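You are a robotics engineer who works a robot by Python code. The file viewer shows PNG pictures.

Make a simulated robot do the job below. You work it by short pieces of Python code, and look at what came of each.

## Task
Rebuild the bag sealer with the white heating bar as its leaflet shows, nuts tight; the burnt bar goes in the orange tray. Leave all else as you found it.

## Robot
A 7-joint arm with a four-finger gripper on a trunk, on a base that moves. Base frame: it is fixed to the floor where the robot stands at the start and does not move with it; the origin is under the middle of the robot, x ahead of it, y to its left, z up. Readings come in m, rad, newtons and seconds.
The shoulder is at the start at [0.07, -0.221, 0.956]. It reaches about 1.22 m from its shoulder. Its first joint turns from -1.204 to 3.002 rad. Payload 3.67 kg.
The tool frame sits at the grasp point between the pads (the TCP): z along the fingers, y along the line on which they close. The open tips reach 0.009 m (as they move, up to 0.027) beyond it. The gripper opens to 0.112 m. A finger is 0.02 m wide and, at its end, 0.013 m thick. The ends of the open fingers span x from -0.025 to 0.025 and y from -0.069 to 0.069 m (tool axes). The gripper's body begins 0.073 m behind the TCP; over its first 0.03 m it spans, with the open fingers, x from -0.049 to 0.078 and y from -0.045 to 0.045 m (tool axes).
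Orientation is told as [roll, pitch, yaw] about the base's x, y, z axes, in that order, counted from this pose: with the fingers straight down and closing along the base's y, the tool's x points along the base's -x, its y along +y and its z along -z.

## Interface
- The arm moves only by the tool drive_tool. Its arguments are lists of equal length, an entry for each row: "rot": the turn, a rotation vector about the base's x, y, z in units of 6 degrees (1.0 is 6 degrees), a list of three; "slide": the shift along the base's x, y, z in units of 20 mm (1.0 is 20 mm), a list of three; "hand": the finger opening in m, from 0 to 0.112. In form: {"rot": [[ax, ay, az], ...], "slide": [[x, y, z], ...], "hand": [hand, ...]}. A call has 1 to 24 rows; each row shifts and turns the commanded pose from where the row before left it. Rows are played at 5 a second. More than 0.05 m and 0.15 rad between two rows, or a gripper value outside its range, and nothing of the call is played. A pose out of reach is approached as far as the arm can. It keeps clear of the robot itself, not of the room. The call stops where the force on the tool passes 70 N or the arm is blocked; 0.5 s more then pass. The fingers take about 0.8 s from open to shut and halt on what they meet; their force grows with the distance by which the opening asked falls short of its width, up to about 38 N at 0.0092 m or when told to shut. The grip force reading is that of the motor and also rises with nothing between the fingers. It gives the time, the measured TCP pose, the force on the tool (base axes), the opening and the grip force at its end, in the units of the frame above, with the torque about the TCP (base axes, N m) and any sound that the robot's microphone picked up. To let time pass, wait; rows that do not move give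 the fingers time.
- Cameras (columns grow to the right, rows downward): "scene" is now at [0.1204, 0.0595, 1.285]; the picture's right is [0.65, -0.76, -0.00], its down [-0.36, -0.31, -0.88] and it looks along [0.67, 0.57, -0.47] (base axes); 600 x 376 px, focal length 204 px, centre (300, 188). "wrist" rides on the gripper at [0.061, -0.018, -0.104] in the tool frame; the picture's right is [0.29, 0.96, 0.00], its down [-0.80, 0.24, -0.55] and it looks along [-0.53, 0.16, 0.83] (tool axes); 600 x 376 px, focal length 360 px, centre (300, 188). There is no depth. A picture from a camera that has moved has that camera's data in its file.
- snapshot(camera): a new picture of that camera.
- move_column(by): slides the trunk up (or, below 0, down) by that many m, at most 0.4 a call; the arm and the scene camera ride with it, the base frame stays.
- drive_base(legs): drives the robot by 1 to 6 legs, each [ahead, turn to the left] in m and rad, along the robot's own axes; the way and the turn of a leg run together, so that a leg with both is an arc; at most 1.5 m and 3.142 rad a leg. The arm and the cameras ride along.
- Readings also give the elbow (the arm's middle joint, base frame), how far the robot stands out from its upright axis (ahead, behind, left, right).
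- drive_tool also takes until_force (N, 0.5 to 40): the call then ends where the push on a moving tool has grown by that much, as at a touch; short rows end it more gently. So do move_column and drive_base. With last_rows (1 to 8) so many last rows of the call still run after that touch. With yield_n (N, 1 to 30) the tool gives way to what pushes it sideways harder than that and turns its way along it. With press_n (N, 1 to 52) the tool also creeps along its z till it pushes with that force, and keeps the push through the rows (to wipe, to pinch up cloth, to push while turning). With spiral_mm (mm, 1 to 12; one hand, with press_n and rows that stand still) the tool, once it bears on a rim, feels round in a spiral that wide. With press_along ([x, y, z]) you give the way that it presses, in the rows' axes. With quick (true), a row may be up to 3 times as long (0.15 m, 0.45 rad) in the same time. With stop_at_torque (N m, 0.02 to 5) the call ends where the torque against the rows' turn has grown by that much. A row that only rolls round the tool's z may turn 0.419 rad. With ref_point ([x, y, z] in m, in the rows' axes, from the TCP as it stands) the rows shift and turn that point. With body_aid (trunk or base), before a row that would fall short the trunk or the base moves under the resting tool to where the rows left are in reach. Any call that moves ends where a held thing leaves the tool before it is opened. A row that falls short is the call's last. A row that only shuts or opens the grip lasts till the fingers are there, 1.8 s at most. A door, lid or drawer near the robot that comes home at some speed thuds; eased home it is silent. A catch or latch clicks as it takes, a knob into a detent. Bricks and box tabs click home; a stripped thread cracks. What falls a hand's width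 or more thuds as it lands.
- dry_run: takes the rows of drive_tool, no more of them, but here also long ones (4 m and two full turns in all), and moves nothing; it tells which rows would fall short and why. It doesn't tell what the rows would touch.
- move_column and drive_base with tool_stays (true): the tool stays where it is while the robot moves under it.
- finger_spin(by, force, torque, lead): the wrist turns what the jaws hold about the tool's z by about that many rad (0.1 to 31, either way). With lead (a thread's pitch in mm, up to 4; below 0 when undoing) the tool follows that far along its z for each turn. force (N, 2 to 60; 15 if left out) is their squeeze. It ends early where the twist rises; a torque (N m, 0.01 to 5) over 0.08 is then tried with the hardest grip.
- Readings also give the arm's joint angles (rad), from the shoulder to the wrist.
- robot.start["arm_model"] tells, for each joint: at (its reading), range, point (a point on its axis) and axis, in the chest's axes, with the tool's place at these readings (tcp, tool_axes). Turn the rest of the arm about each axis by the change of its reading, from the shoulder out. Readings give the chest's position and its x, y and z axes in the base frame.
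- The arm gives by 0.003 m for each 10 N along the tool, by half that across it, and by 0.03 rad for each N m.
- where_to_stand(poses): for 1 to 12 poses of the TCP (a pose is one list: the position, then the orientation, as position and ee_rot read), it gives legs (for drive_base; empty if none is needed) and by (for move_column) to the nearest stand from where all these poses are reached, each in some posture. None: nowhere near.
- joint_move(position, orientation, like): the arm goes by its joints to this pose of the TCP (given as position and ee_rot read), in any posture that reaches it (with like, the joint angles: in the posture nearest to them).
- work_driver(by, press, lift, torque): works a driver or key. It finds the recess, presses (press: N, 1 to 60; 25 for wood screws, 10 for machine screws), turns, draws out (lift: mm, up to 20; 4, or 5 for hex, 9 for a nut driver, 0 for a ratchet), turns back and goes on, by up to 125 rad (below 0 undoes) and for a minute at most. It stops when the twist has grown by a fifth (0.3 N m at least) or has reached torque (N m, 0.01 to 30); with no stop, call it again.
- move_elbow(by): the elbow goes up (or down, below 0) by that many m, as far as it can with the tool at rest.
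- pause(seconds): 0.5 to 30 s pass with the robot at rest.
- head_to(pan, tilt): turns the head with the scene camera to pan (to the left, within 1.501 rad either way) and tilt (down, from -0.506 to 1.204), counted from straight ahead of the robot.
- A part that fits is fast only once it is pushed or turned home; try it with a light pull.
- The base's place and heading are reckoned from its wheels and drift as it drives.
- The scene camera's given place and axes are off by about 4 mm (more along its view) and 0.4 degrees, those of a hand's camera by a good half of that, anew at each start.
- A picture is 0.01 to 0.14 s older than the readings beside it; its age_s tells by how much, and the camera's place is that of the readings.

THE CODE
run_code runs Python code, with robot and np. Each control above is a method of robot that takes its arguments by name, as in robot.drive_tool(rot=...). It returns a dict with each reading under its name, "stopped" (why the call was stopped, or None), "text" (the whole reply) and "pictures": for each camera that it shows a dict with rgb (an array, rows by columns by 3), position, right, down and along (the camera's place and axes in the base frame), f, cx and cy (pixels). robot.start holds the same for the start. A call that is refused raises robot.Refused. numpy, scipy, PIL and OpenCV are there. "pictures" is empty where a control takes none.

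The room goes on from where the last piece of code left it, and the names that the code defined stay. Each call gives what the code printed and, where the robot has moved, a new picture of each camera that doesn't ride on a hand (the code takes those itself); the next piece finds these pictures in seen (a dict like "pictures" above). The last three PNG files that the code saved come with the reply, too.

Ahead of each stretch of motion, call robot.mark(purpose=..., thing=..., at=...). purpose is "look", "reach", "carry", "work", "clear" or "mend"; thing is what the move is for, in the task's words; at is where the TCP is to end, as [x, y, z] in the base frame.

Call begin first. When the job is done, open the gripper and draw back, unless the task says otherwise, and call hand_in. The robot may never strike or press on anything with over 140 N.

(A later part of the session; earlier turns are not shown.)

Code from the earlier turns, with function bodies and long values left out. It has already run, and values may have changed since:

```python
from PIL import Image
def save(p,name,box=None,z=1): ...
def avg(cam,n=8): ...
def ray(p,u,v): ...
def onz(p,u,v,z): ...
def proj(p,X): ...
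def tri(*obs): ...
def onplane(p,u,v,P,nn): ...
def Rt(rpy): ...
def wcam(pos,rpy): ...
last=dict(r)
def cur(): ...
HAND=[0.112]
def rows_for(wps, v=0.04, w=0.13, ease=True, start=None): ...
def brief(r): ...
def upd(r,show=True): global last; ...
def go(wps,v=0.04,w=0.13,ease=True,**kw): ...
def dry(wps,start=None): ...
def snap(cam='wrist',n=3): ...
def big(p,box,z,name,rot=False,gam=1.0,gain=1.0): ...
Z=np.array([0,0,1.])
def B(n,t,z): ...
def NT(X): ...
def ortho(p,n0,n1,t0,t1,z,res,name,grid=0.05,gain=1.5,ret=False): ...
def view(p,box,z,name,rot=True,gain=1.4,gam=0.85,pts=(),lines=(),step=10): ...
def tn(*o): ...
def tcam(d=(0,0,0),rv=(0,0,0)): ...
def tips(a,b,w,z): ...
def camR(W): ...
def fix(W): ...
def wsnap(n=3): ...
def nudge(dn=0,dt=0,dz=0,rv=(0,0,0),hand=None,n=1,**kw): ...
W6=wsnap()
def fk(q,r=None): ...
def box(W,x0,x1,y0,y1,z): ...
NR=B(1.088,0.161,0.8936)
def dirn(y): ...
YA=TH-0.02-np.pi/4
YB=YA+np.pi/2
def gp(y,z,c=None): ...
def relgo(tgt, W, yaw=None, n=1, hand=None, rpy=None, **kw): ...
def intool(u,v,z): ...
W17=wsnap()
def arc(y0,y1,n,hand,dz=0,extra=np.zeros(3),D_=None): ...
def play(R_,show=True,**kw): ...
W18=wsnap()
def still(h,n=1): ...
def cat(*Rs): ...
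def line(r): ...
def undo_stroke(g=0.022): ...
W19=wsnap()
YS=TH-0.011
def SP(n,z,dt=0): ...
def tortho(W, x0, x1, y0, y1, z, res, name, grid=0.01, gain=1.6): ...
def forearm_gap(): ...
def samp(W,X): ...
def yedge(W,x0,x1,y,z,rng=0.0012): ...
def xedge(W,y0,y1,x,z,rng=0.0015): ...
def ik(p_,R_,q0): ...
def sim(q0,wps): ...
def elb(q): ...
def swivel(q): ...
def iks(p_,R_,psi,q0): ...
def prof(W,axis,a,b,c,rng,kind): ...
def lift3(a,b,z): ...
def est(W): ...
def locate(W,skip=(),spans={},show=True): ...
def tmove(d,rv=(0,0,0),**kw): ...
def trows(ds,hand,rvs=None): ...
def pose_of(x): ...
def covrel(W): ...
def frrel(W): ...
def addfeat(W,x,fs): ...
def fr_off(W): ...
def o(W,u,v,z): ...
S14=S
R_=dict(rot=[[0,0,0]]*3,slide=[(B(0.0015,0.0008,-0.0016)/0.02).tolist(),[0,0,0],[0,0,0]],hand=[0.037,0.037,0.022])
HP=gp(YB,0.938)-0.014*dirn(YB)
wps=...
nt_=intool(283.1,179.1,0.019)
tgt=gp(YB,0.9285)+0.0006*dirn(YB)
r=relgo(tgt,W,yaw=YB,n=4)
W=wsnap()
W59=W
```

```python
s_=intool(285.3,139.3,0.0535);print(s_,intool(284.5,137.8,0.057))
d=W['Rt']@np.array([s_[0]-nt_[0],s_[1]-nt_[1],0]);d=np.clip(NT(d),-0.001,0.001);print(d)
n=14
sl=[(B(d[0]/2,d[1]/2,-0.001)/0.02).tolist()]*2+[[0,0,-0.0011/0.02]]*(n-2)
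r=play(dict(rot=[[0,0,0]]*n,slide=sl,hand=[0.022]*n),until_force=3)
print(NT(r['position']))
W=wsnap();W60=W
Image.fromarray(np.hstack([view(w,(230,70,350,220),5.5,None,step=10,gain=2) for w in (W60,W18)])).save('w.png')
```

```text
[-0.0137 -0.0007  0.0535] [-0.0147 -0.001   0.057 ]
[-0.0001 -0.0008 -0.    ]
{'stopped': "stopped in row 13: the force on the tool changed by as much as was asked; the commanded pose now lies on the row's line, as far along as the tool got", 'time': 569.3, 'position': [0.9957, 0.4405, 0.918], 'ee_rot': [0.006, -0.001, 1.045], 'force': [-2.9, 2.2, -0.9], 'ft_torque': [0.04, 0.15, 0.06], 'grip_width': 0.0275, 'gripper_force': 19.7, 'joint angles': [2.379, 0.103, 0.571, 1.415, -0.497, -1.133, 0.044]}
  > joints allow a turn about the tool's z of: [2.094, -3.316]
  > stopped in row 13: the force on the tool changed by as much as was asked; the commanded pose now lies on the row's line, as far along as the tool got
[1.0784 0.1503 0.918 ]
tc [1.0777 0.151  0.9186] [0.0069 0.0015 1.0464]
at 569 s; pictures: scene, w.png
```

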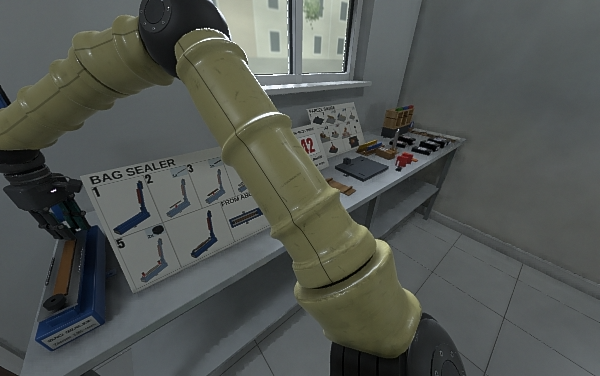

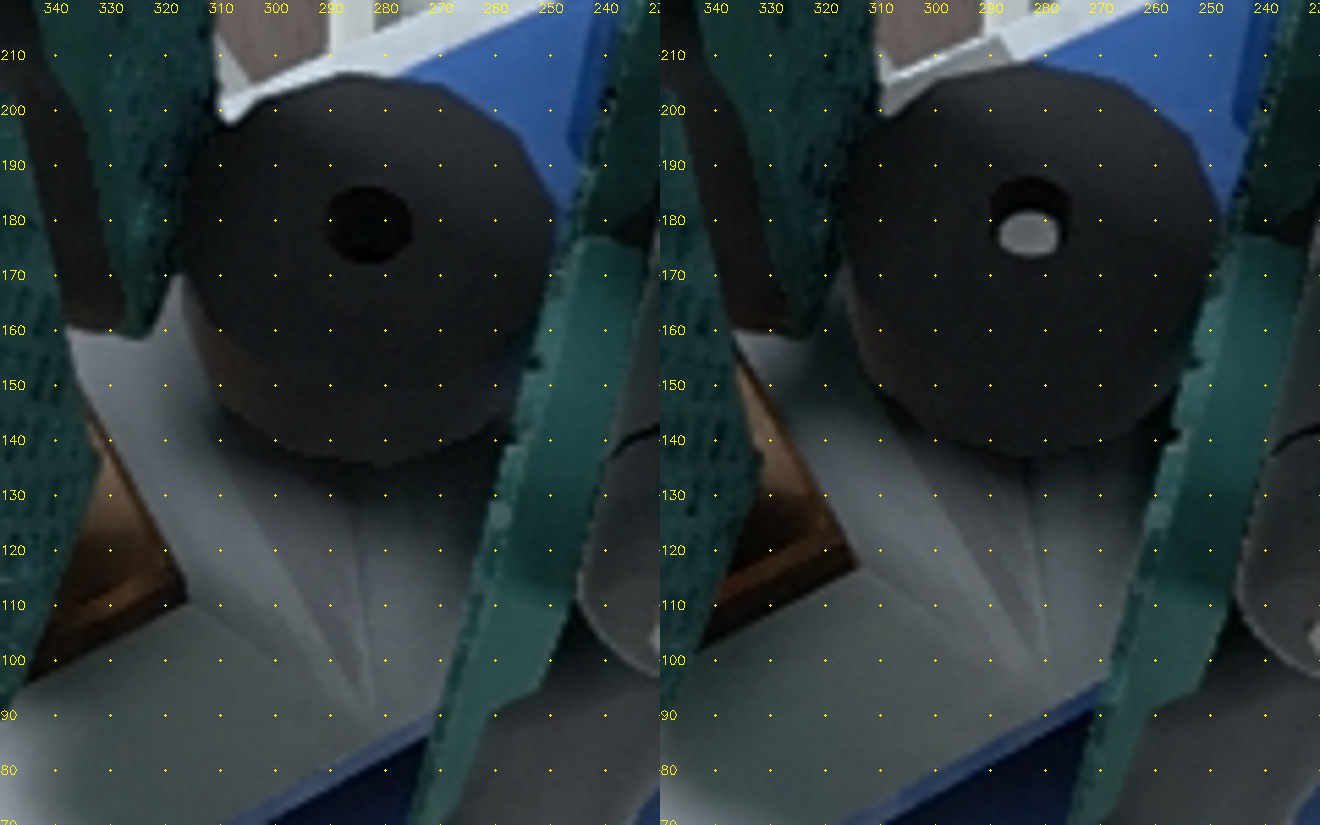

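```python
robot.mark(purpose="work",thing="rear nut",at=gp(YA,0.9125).tolist())
R_=still(0.022,3);R_['slide']=[(B(-0.0004,0.0006,0)/0.02).tolist(),[0,0,0],[0,0,0]]
r=play(R_,False,press_n=5);line(r)
if not r['stopped'] and r['position'][2]<0.9185 and r['position'][2]>0.913:
    r=play(arc(YB,YA,12,0.022,0,D_=0.0145),False,press_n=4);line(r)
W=wsnap();W61=W
print(last['joint angles'],swivel(last['joint angles']))
Image.fromarray(np.hstack([view(w,(230,70,350,220),5.5,None,step=10,gain=2) for w in (W61,W17)])).save('w.png')
```

```text
570.2 [1.0782 0.1503 0.9179] [0.002, -0.005, 1.044] [-3.51, 0.89, 5.86] [0.07, 0.07, 0.03] 0.0275 19.6 0.108 None 
573.0 [1.0764 0.1718 0.9176] [0.003, 0.0, -0.524] [-2.2, 2.0, 2.4] [-0.03, 0.06, 0.04] 0.0275 19.1 0.127 None 
tc [1.0777 0.1716 0.9172] [ 0.0049 -0.0002 -0.5246]
[2.473, -0.178, 0.232, 1.386, -0.005, -1.063, 1.306] 0.005245632224200064
at 573 s; pictures: scene, w.png
```

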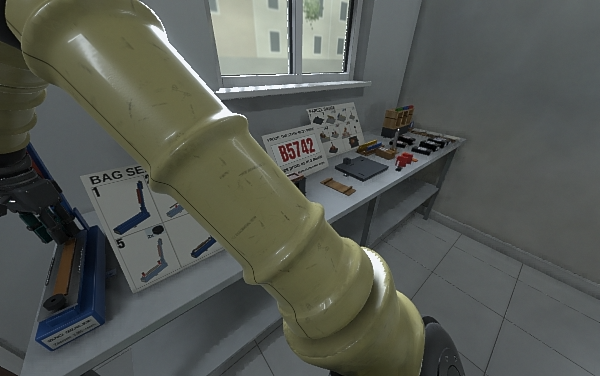

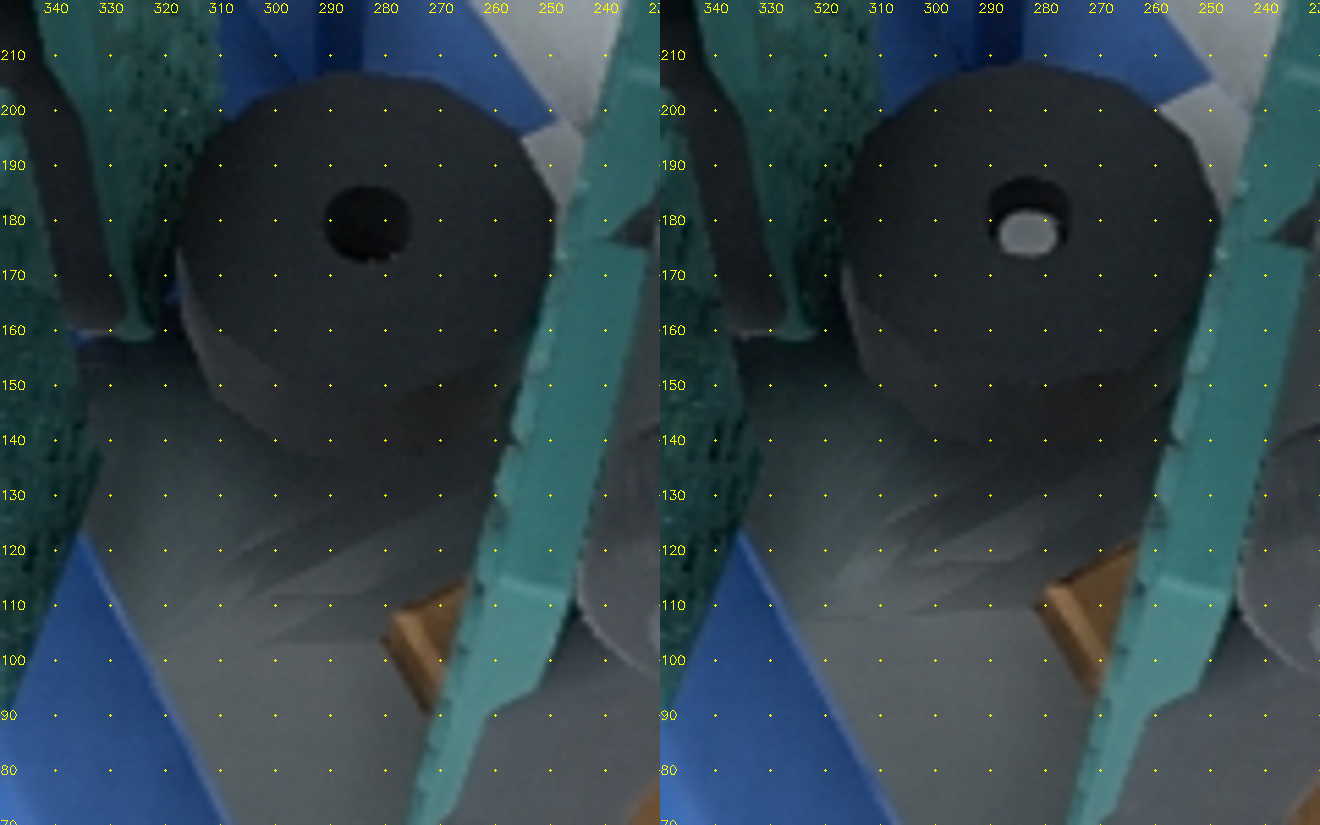

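```python
def do_stroke(g=0.022,extra=np.zeros(3),tq=0.25,press=None):
    r=play(cat(still(0.035),arc(YA,YB,12,0.035,0,extra=extra,D_=0.0145)),False)
    if r['stopped']: line(r);return False
    r=play(still(g),False)
    if np.linalg.norm(r['force'])>18: line(r);return False
    kw=dict(press_n=press) if press else dict(stop_at_torque=tq)
    r=play(arc(YB,YA,12,g,0 if press else -0.00025,D_=0.0145),False,**kw);line(r)
    return not r['stopped'] and np.linalg.norm(r['force'])<18 and forearm_gap()>0.07
NS=1
for i in range(4):
    ok=do_stroke(extra=B(-0.0003,0.0003,0) if i==0 else np.zeros(3),press=4 if i<2 else None);NS+=1
    if not ok: break
W=wsnap();W62=W
print(NS,last['joint angles'],swivel(last['joint angles']))
Image.fromarray(np.hstack([view(w,(230,70,350,220),5.5,None,step=10,gain=2) for w in (W62,W17)])).save('w.png')
```

```text
580.0 [1.0761 0.1729 0.9161] [0.005, 0.004, -0.522] [-1.6, 1.2, 3.9] [0.0, 0.07, 0.05] 0.0277 18.6 0.125 None 
586.6 [1.0783 0.1721 0.914 ] [0.001, 0.004, -0.524] [-3.0, 1.5, 2.6] [0.05, 0.02, 0.0] 0.0276 18.3 0.125 None 
593.2 [1.0788 0.173  0.9092] [-0.002, 0.005, -0.534] [-2.7, 3.0, -0.2] [0.11, 0.11, 0.06] 0.0271 17.5 0.123 None 
600.0 [1.0769 0.1714 0.9113] [0.004, -0.002, -0.532] [-1.4, 3.0, 0.0] [0.08, 0.08, 0.05] 0.0272 17.9 0.123 None 
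tc [1.0786 0.1715 0.9126] [ 0.0061 -0.0002 -0.5322]
5 [2.48, -0.222, 0.178, 1.391, 0.072, -1.056, 1.26] -0.06498646226450136
at 600 s; pictures: scene, w.png
```

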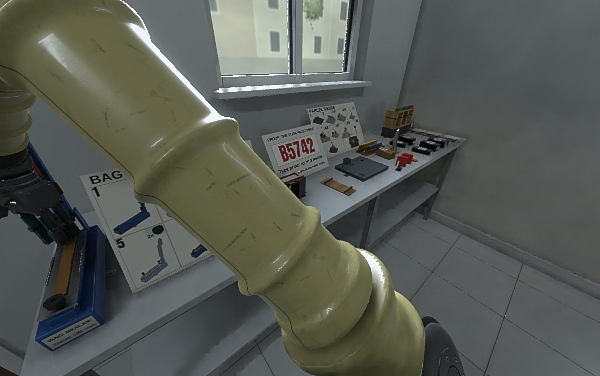

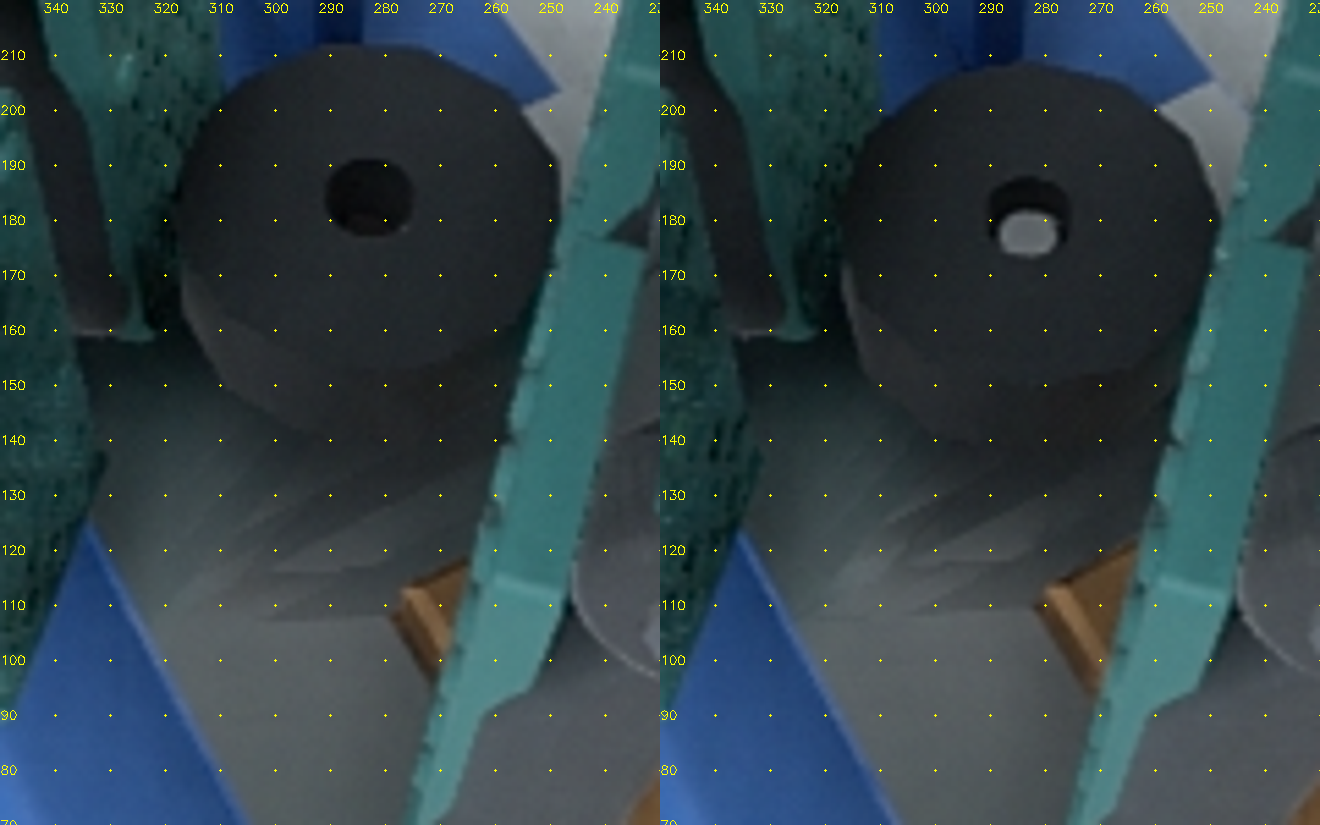

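```python
Image.fromarray(np.hstack([view(w,(268,165,298,197),14,None,step=10,gain=g_,gam=1.0) for w,g_ in ((W61,9),(W62,9),(W17,4))])).save('w.png')
for w,uv in ((W61,(283,179.3)),(W62,(282.8,184.3)),(W17,(282.7,180.9))):
    o_,d_=ray(w,*uv);c=NR[:2]-o_[:2];s=c@d_[:2]/(d_[:2]@d_[:2]);print(NT(o_+d_*s))
```

```text
[1.0879 0.1609 0.8975]
[1.0881 0.1612 0.8977]
[1.0879 0.1609 0.8933]
at 600 s; pictures: w.png
```

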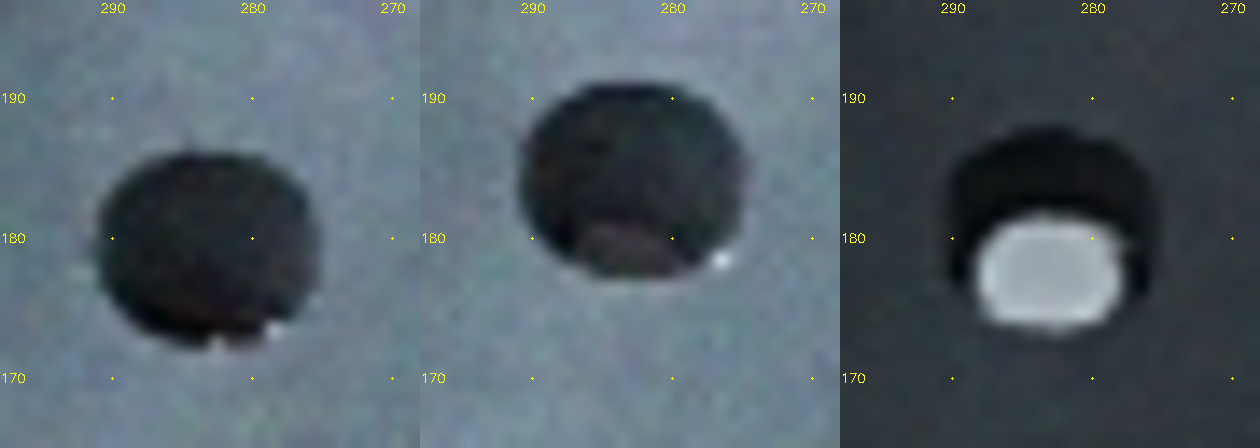

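```python
ex=B(0,0,0.003)
for i in range(8):
    ok=do_stroke(extra=ex);NS+=1
    if not ok: break
    zt=max(0.9152-0.00025*(i+1),0.913)
    ex=np.clip(0.5*(gp(YA,zt)-np.array(last['position'])),-0.001,0.001)
W=wsnap();W63=W
print(NS,last['joint angles'],swivel(last['joint angles']))
Image.fromarray(np.hstack([view(w,(230,70,350,220),5.5,None,step=10,gain=2) for w in (W63,W17)])).save('w.png')
Image.fromarray(np.hstack([view(w,(268,165,298,197),14,None,step=10,gain=g_,gam=1.0) for w,g_ in ((W62,9),(W63,6),(W17,4))])).save('w2.png')
```

```text
606.7 [1.0782 0.1717 0.9153] [0.001, 0.005, -0.524] [0.6, 2.0, 0.5] [0.03, -0.06, 0.06] 0.0262 14.8 0.126 None 
613.4 [1.0777 0.1728 0.9149] [0.003, -0.001, -0.526] [1.1, 2.1, -1.9] [0.09, 0.13, 0.06] 0.0261 15.0 0.127 None 
620.2 [1.0772 0.173  0.9139] [0.003, 0.007, -0.529] [-3.0, 3.8, 0.1] [0.06, 0.14, 0.04] 0.0261 15.0 0.125 None 
627.2 [1.077  0.1729 0.9164] [0.005, 0.002, -0.529] [-2.5, 5.4, 1.3] [0.11, 0.03, 0.07] 0.0259 15.3 0.127 None 
634.7 [1.0768 0.172  0.914 ] [0.003, 0.008, -0.522] [-3.1, 6.9, -0.2] [0.11, 0.21, 0.11] 0.0261 14.8 0.125 None 
642.3 [1.0772 0.1727 0.9155] [0.004, 0.007, -0.523] [-6.9, 6.9, -0.3] [0.05, 0.19, 0.08] 0.026 14.9 0.126 None 
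649.3 [1.0775 0.1721 0.9133] [0.004, 0.01, -0.518] [-5.4, 8.0, -0.3] [0.1, 0.24, 0.08] 0.0258 15.2 0.124 None 
656.7 [1.0778 0.1721 0.913 ] [0.0, 0.004, -0.523] [-2.6, 8.7, -0.3] [0.21, 0.1, 0.1] 0.026 15.3 0.125 None 
tc [1.0777 0.1712 0.9127] [ 0.0022  0.0017 -0.5224]
13 [2.482, -0.23, 0.162, 1.389, 0.094, -1.063, 1.234] -0.08553761737035591
at 657 s; pictures: scene, w.png, w2.png
```

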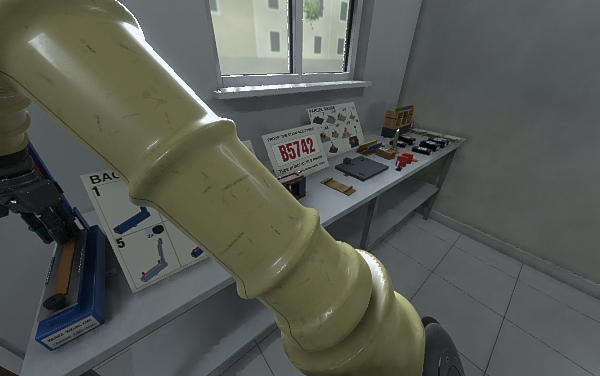

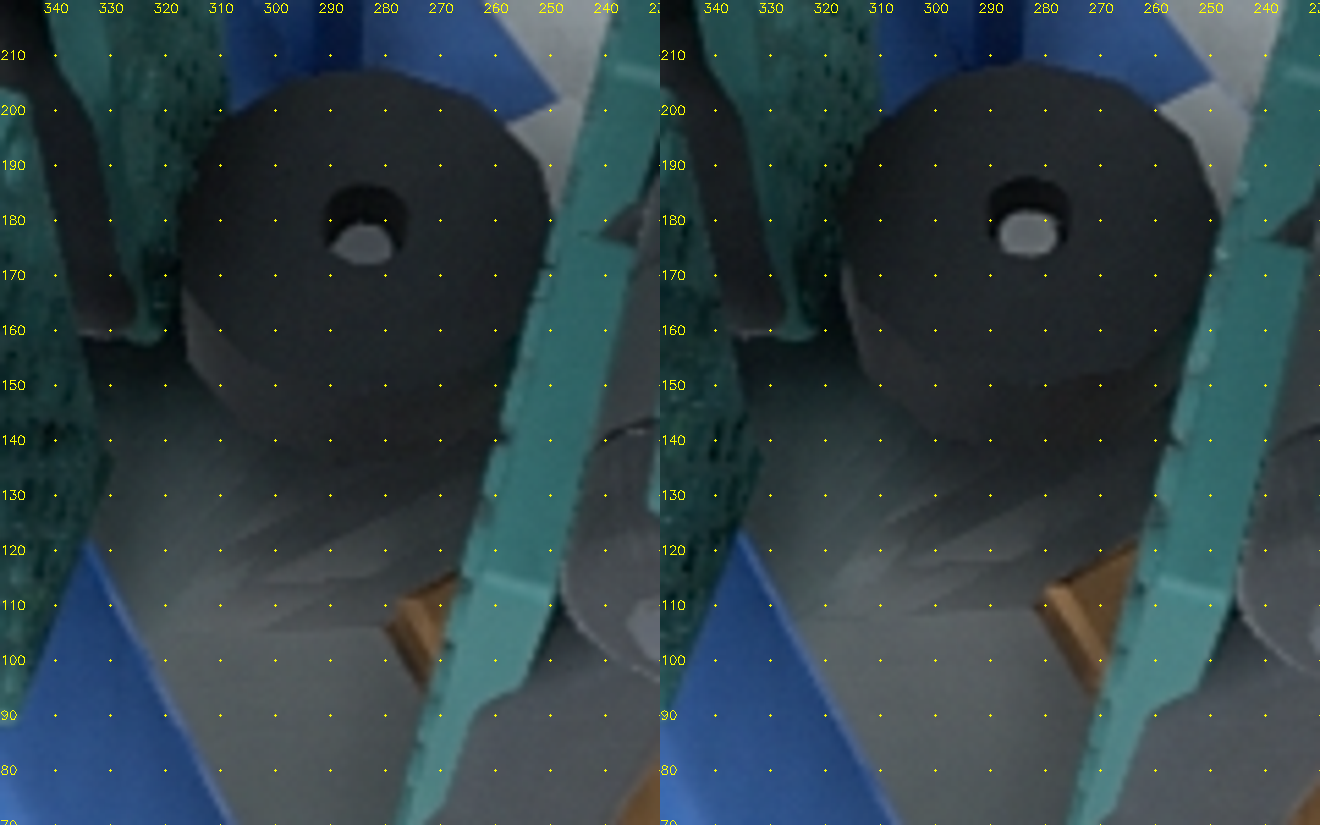

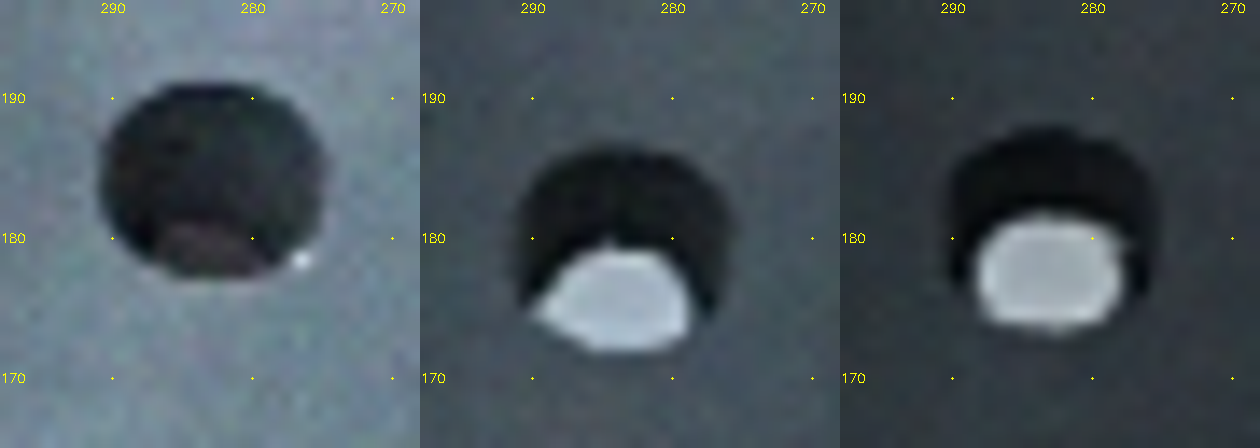

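```python
def nutfit(W,zt,c0=(-0.014,0)):
    from scipy.optimize import minimize
    def P(c,ph,R,dr):
        th=np.radians(np.r_[np.arange(110,251,1.0)])
        rr=R/np.cos(((th-ph+np.pi/12)%(np.pi/6))-np.pi/12)+dr
        return np.c_[c[0]+rr*np.cos(th),c[1]+rr*np.sin(th),np.full(len(th),zt)]
    best=[]
    for ph in np.radians(np.arange(-15,15,1.0)):
        f=lambda x:-np.log1p(np.linalg.norm(samp(W,P(x[:2]/1000,ph,x[2]/1000,0.0002))-samp(W,P(x[:2]/1000,ph,x[2]/1000,-0.0002)),axis=-1)).mean()
        m=minimize(f,[c0[0]*1000,c0[1]*1000,13.6],method='Nelder-Mead',options=dict(initial_simplex=np.array([c0[0]*1000,c0[1]*1000,13.6])+np.vstack([np.zeros(3),0.3*np.eye(3)])))
        best.append((m.fun,np.degrees(ph),m.x))
    return sorted(best,key=lambda b:b[0])[:3]
print(nutfit(W63,0.0183,intool(283.6,179.3,0.0183)[:2]));print(nutfit(W17,0.019,intool(282.7,180.9,0.019)[:2]))
Image.fromarray(np.hstack([tortho(w,-0.035,0.01,-0.025,0.025,z,0.0001,None,grid=0.005,gain=2.8) for w,z in ((W63,0.0183),(W17,0.019))])).save('t.png')
```

```text
[(np.float64(-2.689754811101794), np.float64(6.000000000000001), array([-14.171 ,  -0.1647,  13.4252])), (np.float64(-2.687637841967631), np.float64(7.0), array([-14.1588,  -0.1612,  13.4292])), (np.float64(-2.6787151217715945), np.float64(5.0), array([-14.0183,  -0.1318,  13.5539]))]
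[(np.float64(-2.828267137906242), np.float64(0.0), array([-15.2193,  -0.1081,  13.54  ])), (np.float64(-2.8259531382670433), np.float64(-1.0), array([-15.208 ,  -0.1113,  13.5464])), (np.float64(-2.8226177830702763), np.float64(1.0), array([-15.2408,  -0.1067,  13.5242]))]
at 657 s; pictures: t.png
```

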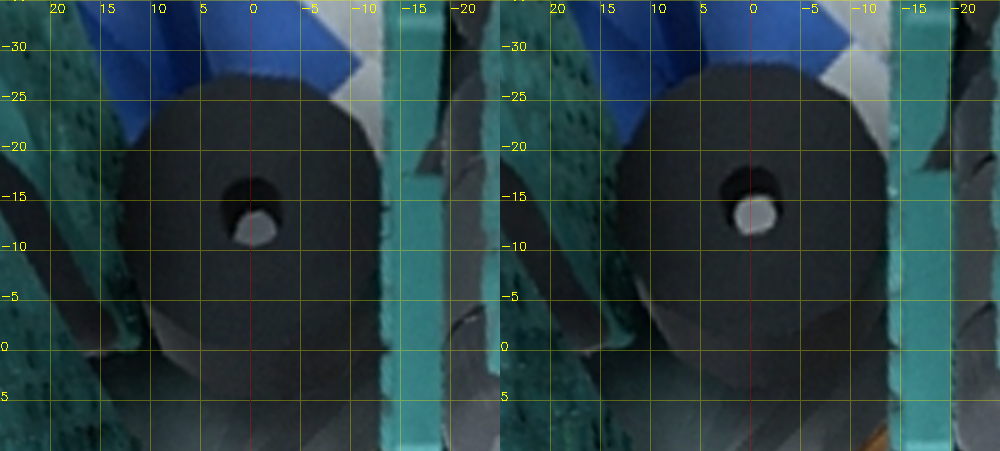

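```python
def do_stroke2(y0,y1,g=0.022,extra=np.zeros(3),tq=0.25,n=12):
    r=play(cat(still(0.035),arc(y0,y1,max(3,int(np.ceil(abs(y1-y0)/0.135))),0.035,0,extra=extra,D_=0.0145)),False)
    if r['stopped']: line(r);return False
    r=play(still(g),False);line(r)
    if np.linalg.norm(r['force'])>18: return False
    r=play(arc(y1,YA,n,g,-0.0002,D_=0.0145),False,stop_at_torque=tq);line(r)
    return not r['stopped'] and np.linalg.norm(r['force'])<18 and forearm_gap()>0.07
for i in range(6):
    ok=do_stroke2(YA,YB-(0.1 if i==0 else 0),g=0.021,extra=B(-0.0004,0.0012,-0.0002) if i==0 else np.zeros(3));NS+=1
    if not ok: break
W=wsnap();W64=W
print(NS,last['joint angles'],swivel(last['joint angles']))
Image.fromarray(np.hstack([view(w,(230,70,350,220),5.5,None,step=10,gain=2) for w in (W64,W17)])).save('w.png')
Image.fromarray(np.hstack([view(w,(268,165,298,197),14,None,step=10,gain=g_,gam=1.0) for w,g_ in ((W63,6),(W64,5),(W17,4))])).save('w2.png')
```

```text
661.5 [1.0763 0.1511 0.914 ] [0.002, -0.005, 0.947] [-0.32, 0.48, 0.33] [0.11, 0.03, 0.04] 0.0268 19.0 0.108 None 
664.3 [1.0788 0.1717 0.914 ] [0.008, 0.003, -0.527] [1.4, 3.9, -0.6] [0.15, 0.03, 0.11] 0.0261 16.6 0.125 None 
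668.7 [1.0769 0.1506 0.9119] [0.002, -0.002, 1.051] [-1.63, 0.61, -0.06] [-0.07, -0.03, 0.02] 0.0258 18.3 0.106 None 
671.4 [1.0773 0.1711 0.9128] [0.003, 0.005, -0.519] [-3.1, 8.1, -0.8] [0.12, 0.18, 0.07] 0.0258 18.3 0.124 None 
676.5 [1.0775 0.1512 0.9142] [0.003, 0.002, 1.046] [-1.61, 1.26, 0.25] [0.03, 0.06, 0.01] 0.0259 18.5 0.108 None 
680.6 [1.079  0.1718 0.9141] [0.007, -0.003, -0.489] [-0.6, 3.5, 0.6] [0.03, -0.03, -0.09] 0.0259 18.3 0.125 stopped in row 12: the torque grew by the amount asked; the commanded pose is now the measured one 
tc [1.0781 0.1711 0.9133] [ 0.0071 -0.002  -0.4886]
16 [2.484, -0.22, 0.18, 1.393, 0.07, -1.056, 1.216] -0.06293254738187545
at 681 s; pictures: scene, w.png, w2.png
```

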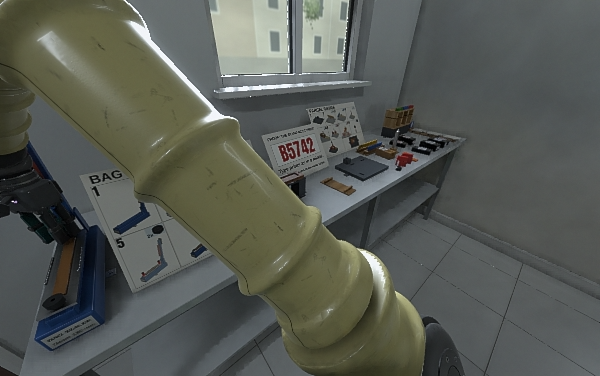

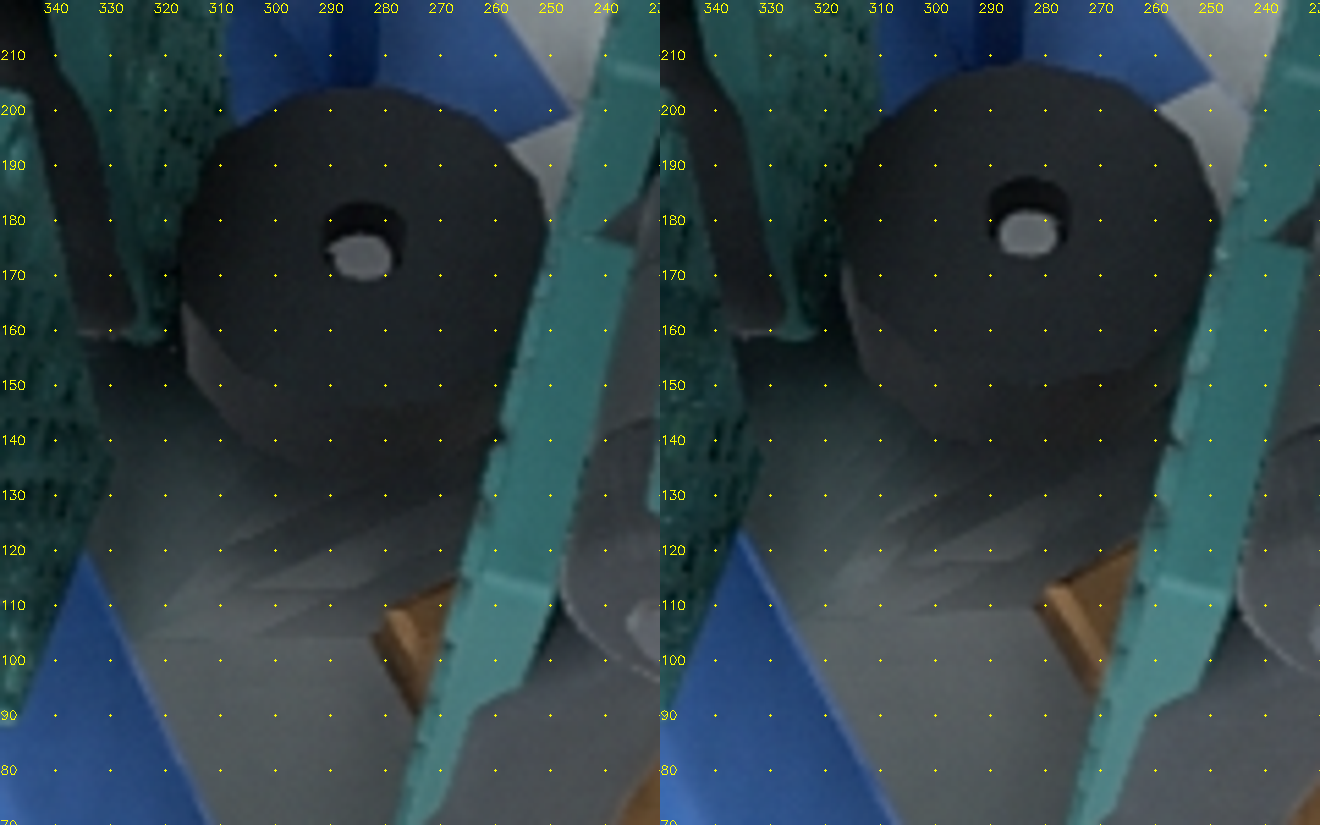

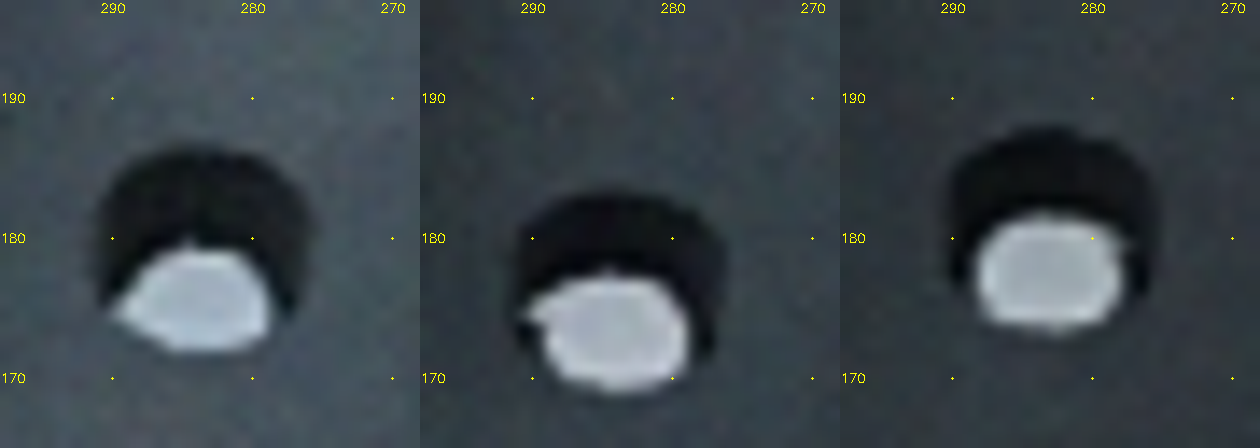

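```python
yf=1.805-4*np.pi/6
p0=np.array(last['position'])
wps=[(p0-0.012*dirn(-0.489)+Z*0.022,None,0.04),(SP(1.02,0.945),(0,0,-0.4),0.04),(SP(0.87,0.945),(0,0,yf),0.04),(SP(0.8482,0.927),(0,0,yf),0.04)]
dry(wps+[(SP(0.8482,0.912),None,None)])
robot.mark(purpose="clear",thing="rear nut",at=wps[0][0].tolist())
r=play(still(0.04),False)
robot.mark(purpose="reach",thing="front nut",at=SP(0.8482,0.912).tolist())
r=go(wps,v=[0.015,0.03,0.03,0.015])
print(NT(r['position']),swivel(last['joint angles']))
W=wsnap();W65=W
view(W,(220,40,370,200),5.5,'w.png',step=10,gain=2)
S=snap('scene');S15=S
view(S,(20,200,120,350),7,'s.png',rot=False,step=20)
```

```text
every row is in reach
{'stopped': None, 'time': 684.4, 'position': [0.7672, 0.392, 0.9279], 'ee_rot': [0.0, -0.003, -0.285], 'force': [0.0, 0.2, 0.4], 'ft_torque': [0.0, -0.01, 0.0], 'grip_width': 0.0403, 'gripper_force': 0.0, 'joint angles': [2.819, -0.14, 0.456, 1.93, -0.033, -0.86, 1.267]}
  > joints allow a turn about the tool's z of: [0.524, -5.236]
[0.8453 0.1664 0.9279] 0.020351928609994942
tc [0.8446 0.1649 0.9281] [-0.0003 -0.0022 -0.2845]
at 684 s; pictures: scene, w.png, s.png
```

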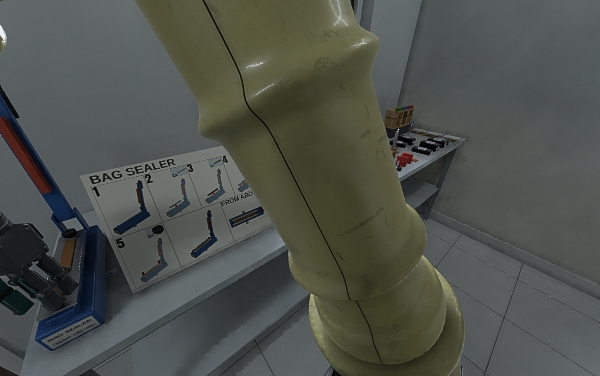

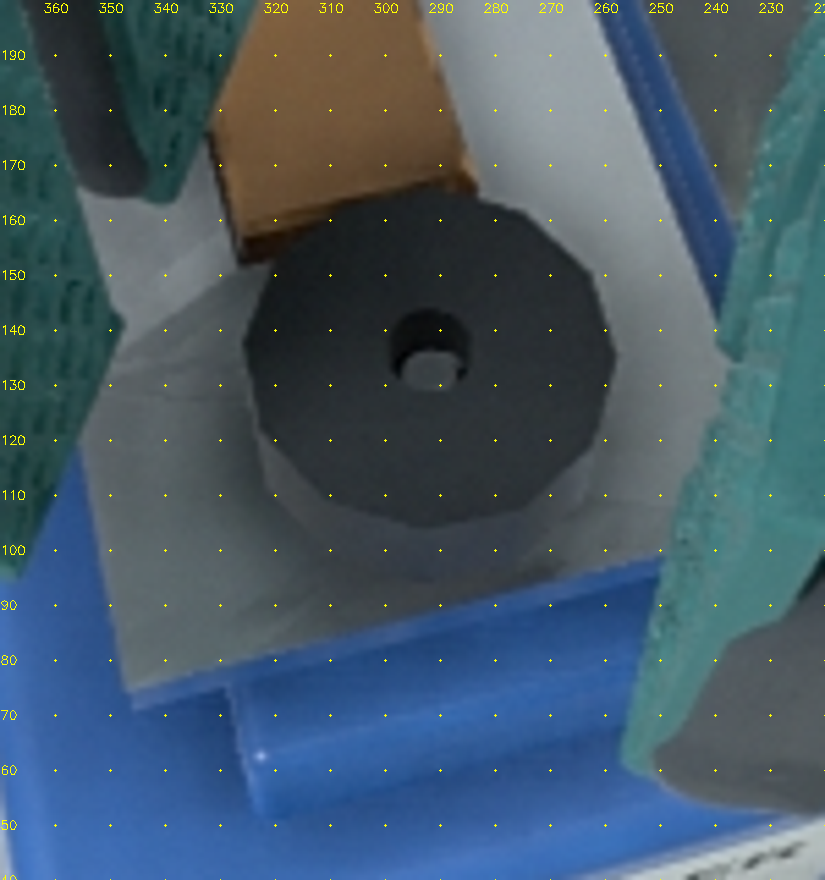

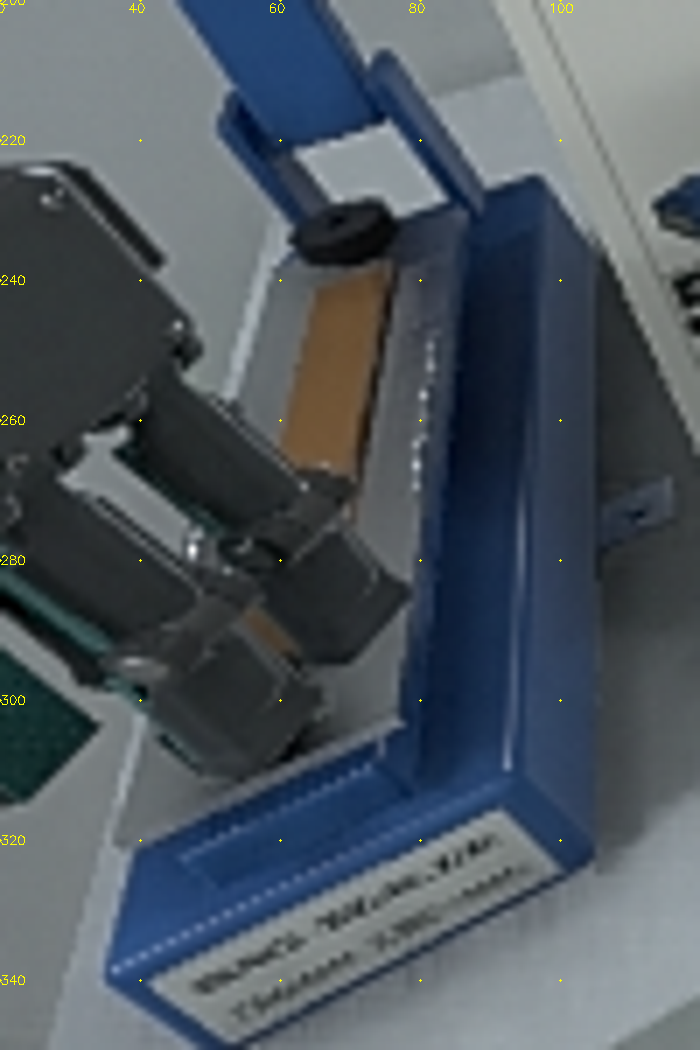

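```python
c=onz(W,291.8,136.5,0.895);print(NT(c),nutfit(W,0.0331,intool(291.8,136.5,0.0331)[:2])[0])
tgt=c.copy();tgt[2]=0.913
r=relgo(tgt,W,yaw=yf,n=3,hand=0.036)
W=wsnap();W66=W
Image.fromarray(np.hstack([tortho(w,-0.025,0.025,-0.025,0.025,z,0.0001,None,grid=0.005,gain=2.8) for w,z in ((W66,W['tc'][2]-0.895),)])).save('t.png')
```

```text
[0.846  0.1634 0.895 ] (np.float64(-2.911655594273962), np.float64(1.0), array([-1.0608,  0.2041, 14.5631]))
{'stopped': None, 'time': 685.5, 'position': [0.7701, 0.3897, 0.9115], 'ee_rot': [-0.001, 0.004, -0.289], 'force': [-0.7, 0.1, -0.7], 'ft_torque': [-0.03, 0.0, 0.04], 'grip_width': 0.036, 'gripper_force': 0.1, 'joint angles': [2.8, -0.143, 0.449, 1.944, -0.03, -0.829, 1.267]}
  > joints allow a turn about the tool's z of: [0.524, -5.236]
tc [0.8482 0.1629 0.9115] [ 0.0019  0.0031 -0.2915]
at 685 s; pictures: scene, t.png
```

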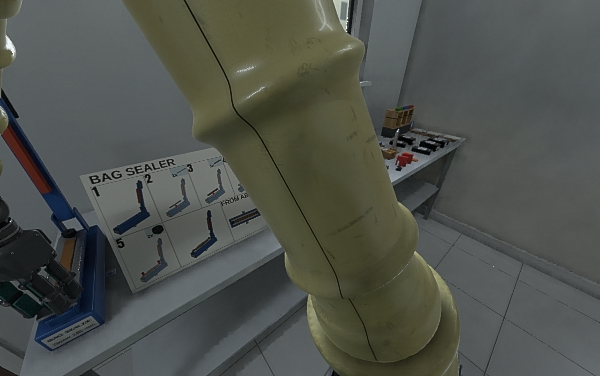

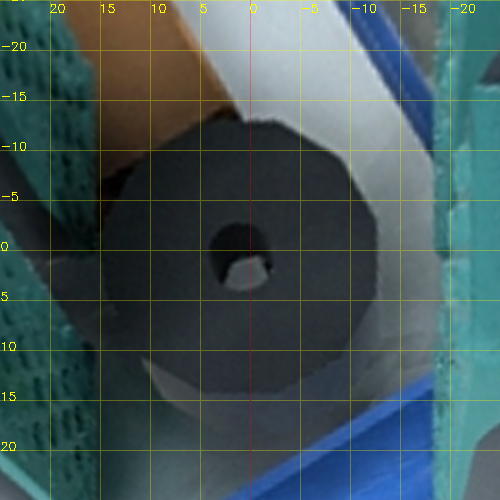

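```python
robot.mark(purpose="work",thing="front nut",at=[float(x) for x in last['position']])
r=upd(robot.finger_spin(by=13,force=20,torque=0.3,lead=1.0))
HAND[0]=r['grip_width']
print(NT(r['position']),swivel(last['joint angles']))
W=wsnap();W67=W
S=snap('scene');S16=S
Image.fromarray(np.hstack([view(s,(25,215,110,345),5.5,None,rot=False,step=20) for s in (S14,S15,S16)])).save('s.png')
Image.fromarray(np.hstack([view(w,(255,100,335,190),6,None,gain=3) for w in (W66,W67,W6)])).save('w.png')
view(W,(0,0,600,376),2,'w2.png',step=100)
```

```text
{'stopped': 'the twist at the wrist rose to the torque asked for', 'time': 739.8, 'position': [0.7706, 0.3903, 0.9108], 'ee_rot': [0.0, -0.003, 2.766], 'force': [1.0, -0.3, -0.1], 'ft_torque': [0.01, 0.01, -0.01], 'grip_width': 0.0379, 'gripper_force': 0.0, 'joint angles': [2.306, 0.379, 1.084, 1.943, -0.963, -1.216, -0.998]}
  > mean force: [-0.37, -0.12, 0.19]
  > fingers rolled: 10.559
  > strokes: 10
  > stopped: the twist at the wrist rose to the torque asked for
[0.8481 0.1638 0.9108] 0.9301817565204954
tc [0.8477 0.1627 0.9103] [ 0.0011 -0.001   2.7667]
at 740 s; pictures: scene, s.png, w.png, w2.png
```

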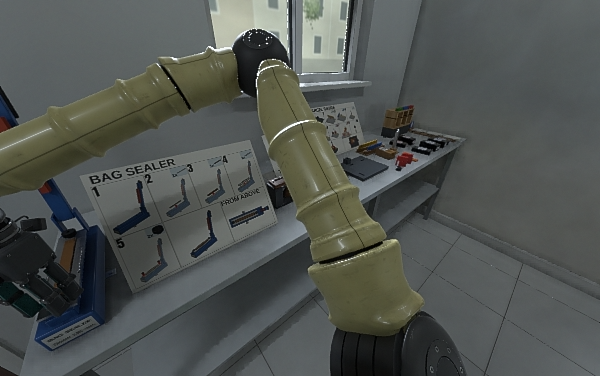

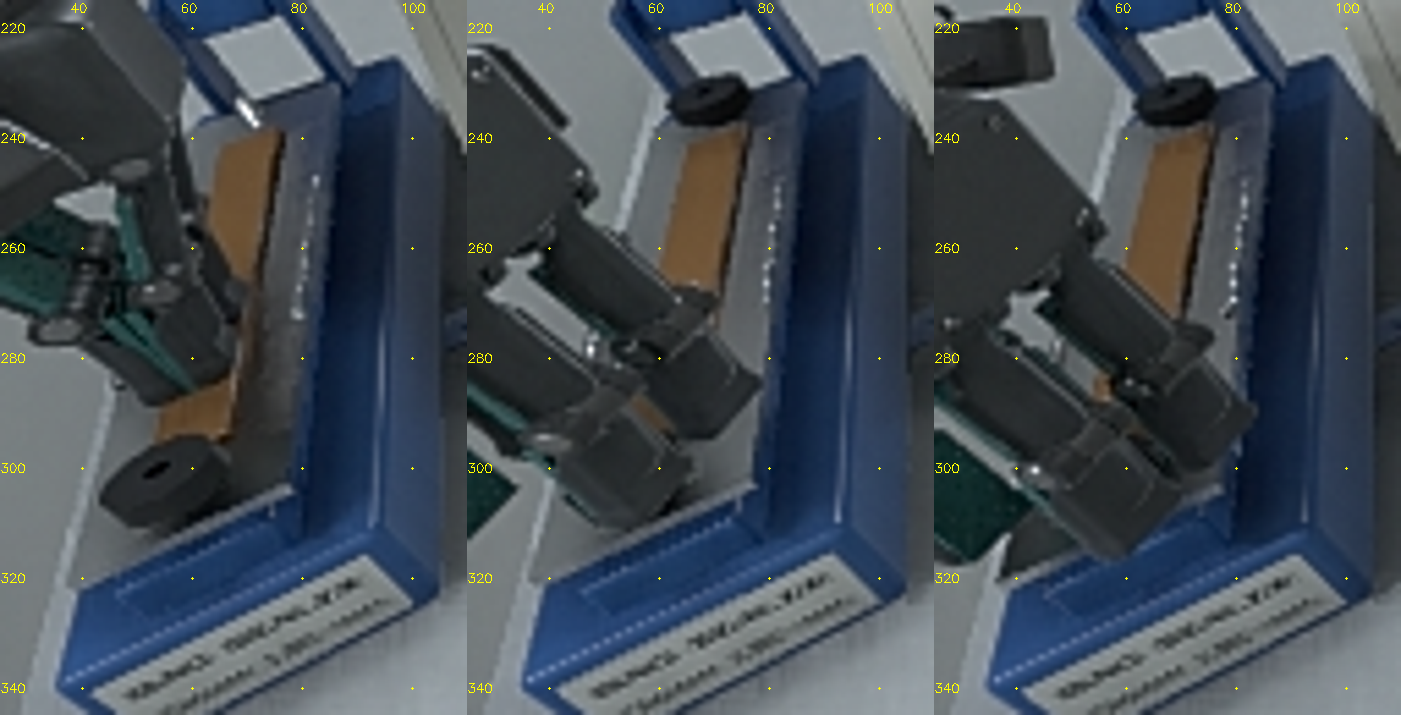

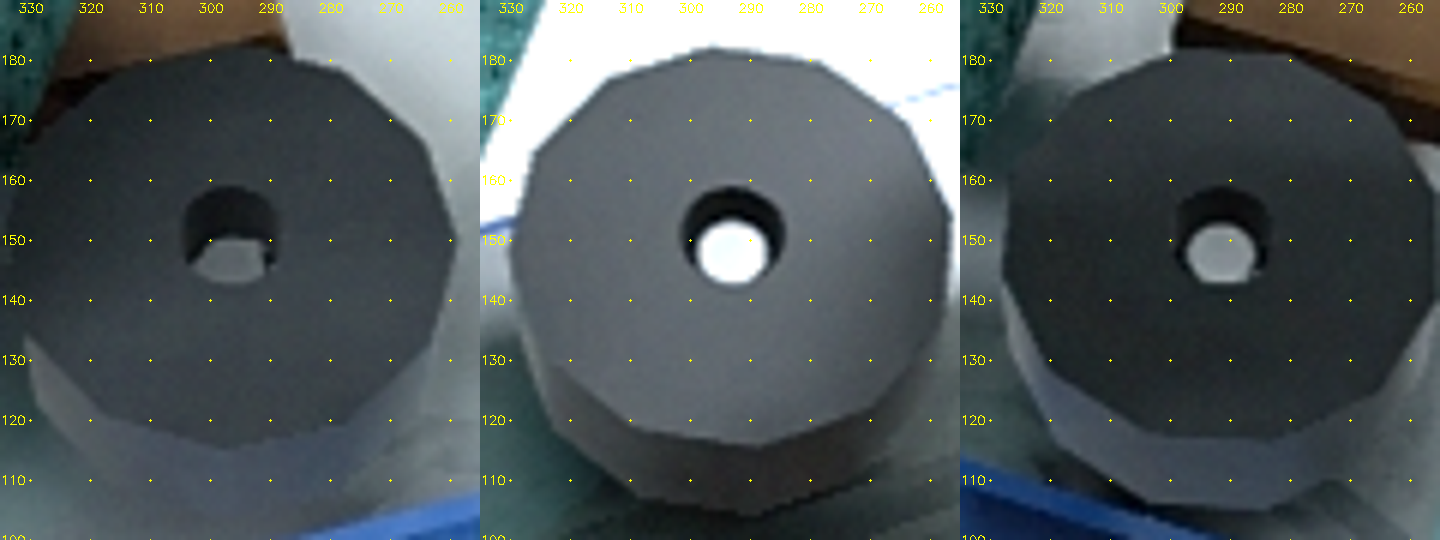

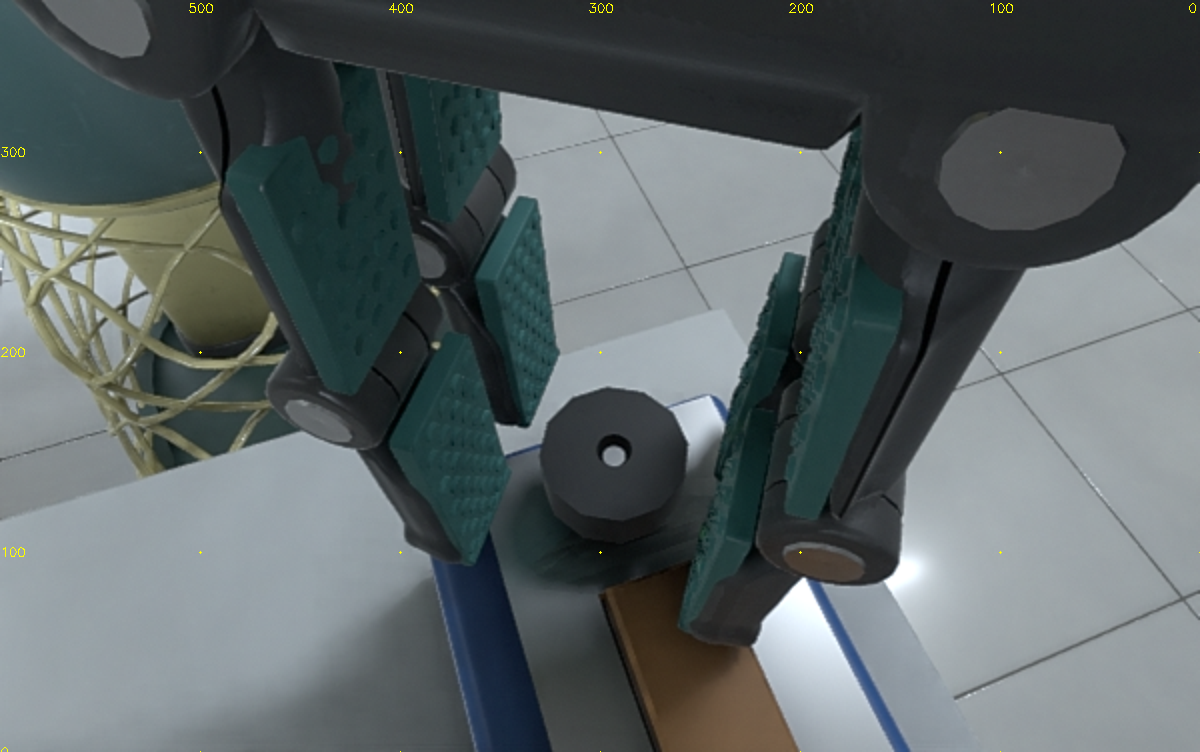

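```python
r=play(still(0.0),False);line(r)
r=play(dict(rot=[[0,0,-0.05/np.radians(6)]]*24,slide=[[0,0,0]]*24,hand=[0.0]*24),stop_at_torque=0.6);line(r)
W=wsnap();W68=W
Image.fromarray(np.hstack([view(w,(255,100,335,190),6,None,gain=3) for w in (W67,W68,W6)])).save('w.png')
```

```text
740.4 [0.8479 0.1646 0.9095] [0.0, -0.003, 2.766] [-0.11, 0.16, 0.91] [0.09, 0.01, -0.13] 0.0244 37.6 0.193 None 
{'stopped': 'stopped in row 21: the torque grew by the amount asked; the commanded pose is now the measured one', 'time': 747.0, 'position': [0.7705, 0.3908, 0.9094], 'ee_rot': [0.0, -0.003, 1.793], 'force': [-0.8, 1.9, 0.6], 'ft_torque': [-0.08, 0.19, -0.18], 'grip_width': 0.0239, 'gripper_force': 38.0, 'joint angles': [2.454, 0.29, 0.909, 1.944, -0.806, -1.077, -0.147]}
  > joints allow a turn about the tool's z of: [3.142, -3.142]
  > stopped in row 21: the torque grew by the amount asked; the commanded pose is now the measured one
747.0 [0.8482 0.1643 0.9094] [0.0, -0.003, 1.793] [-0.8, 1.9, 0.6] [-0.08, 0.19, -0.18] 0.0239 38.0 0.198 stopped in row 21: the torque grew by the amount asked; the commanded pose is now the measured one 
tc [0.849  0.163  0.9103] [ 0.0016 -0.0053  1.7931]
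at 747 s; pictures: scene, w.png
```

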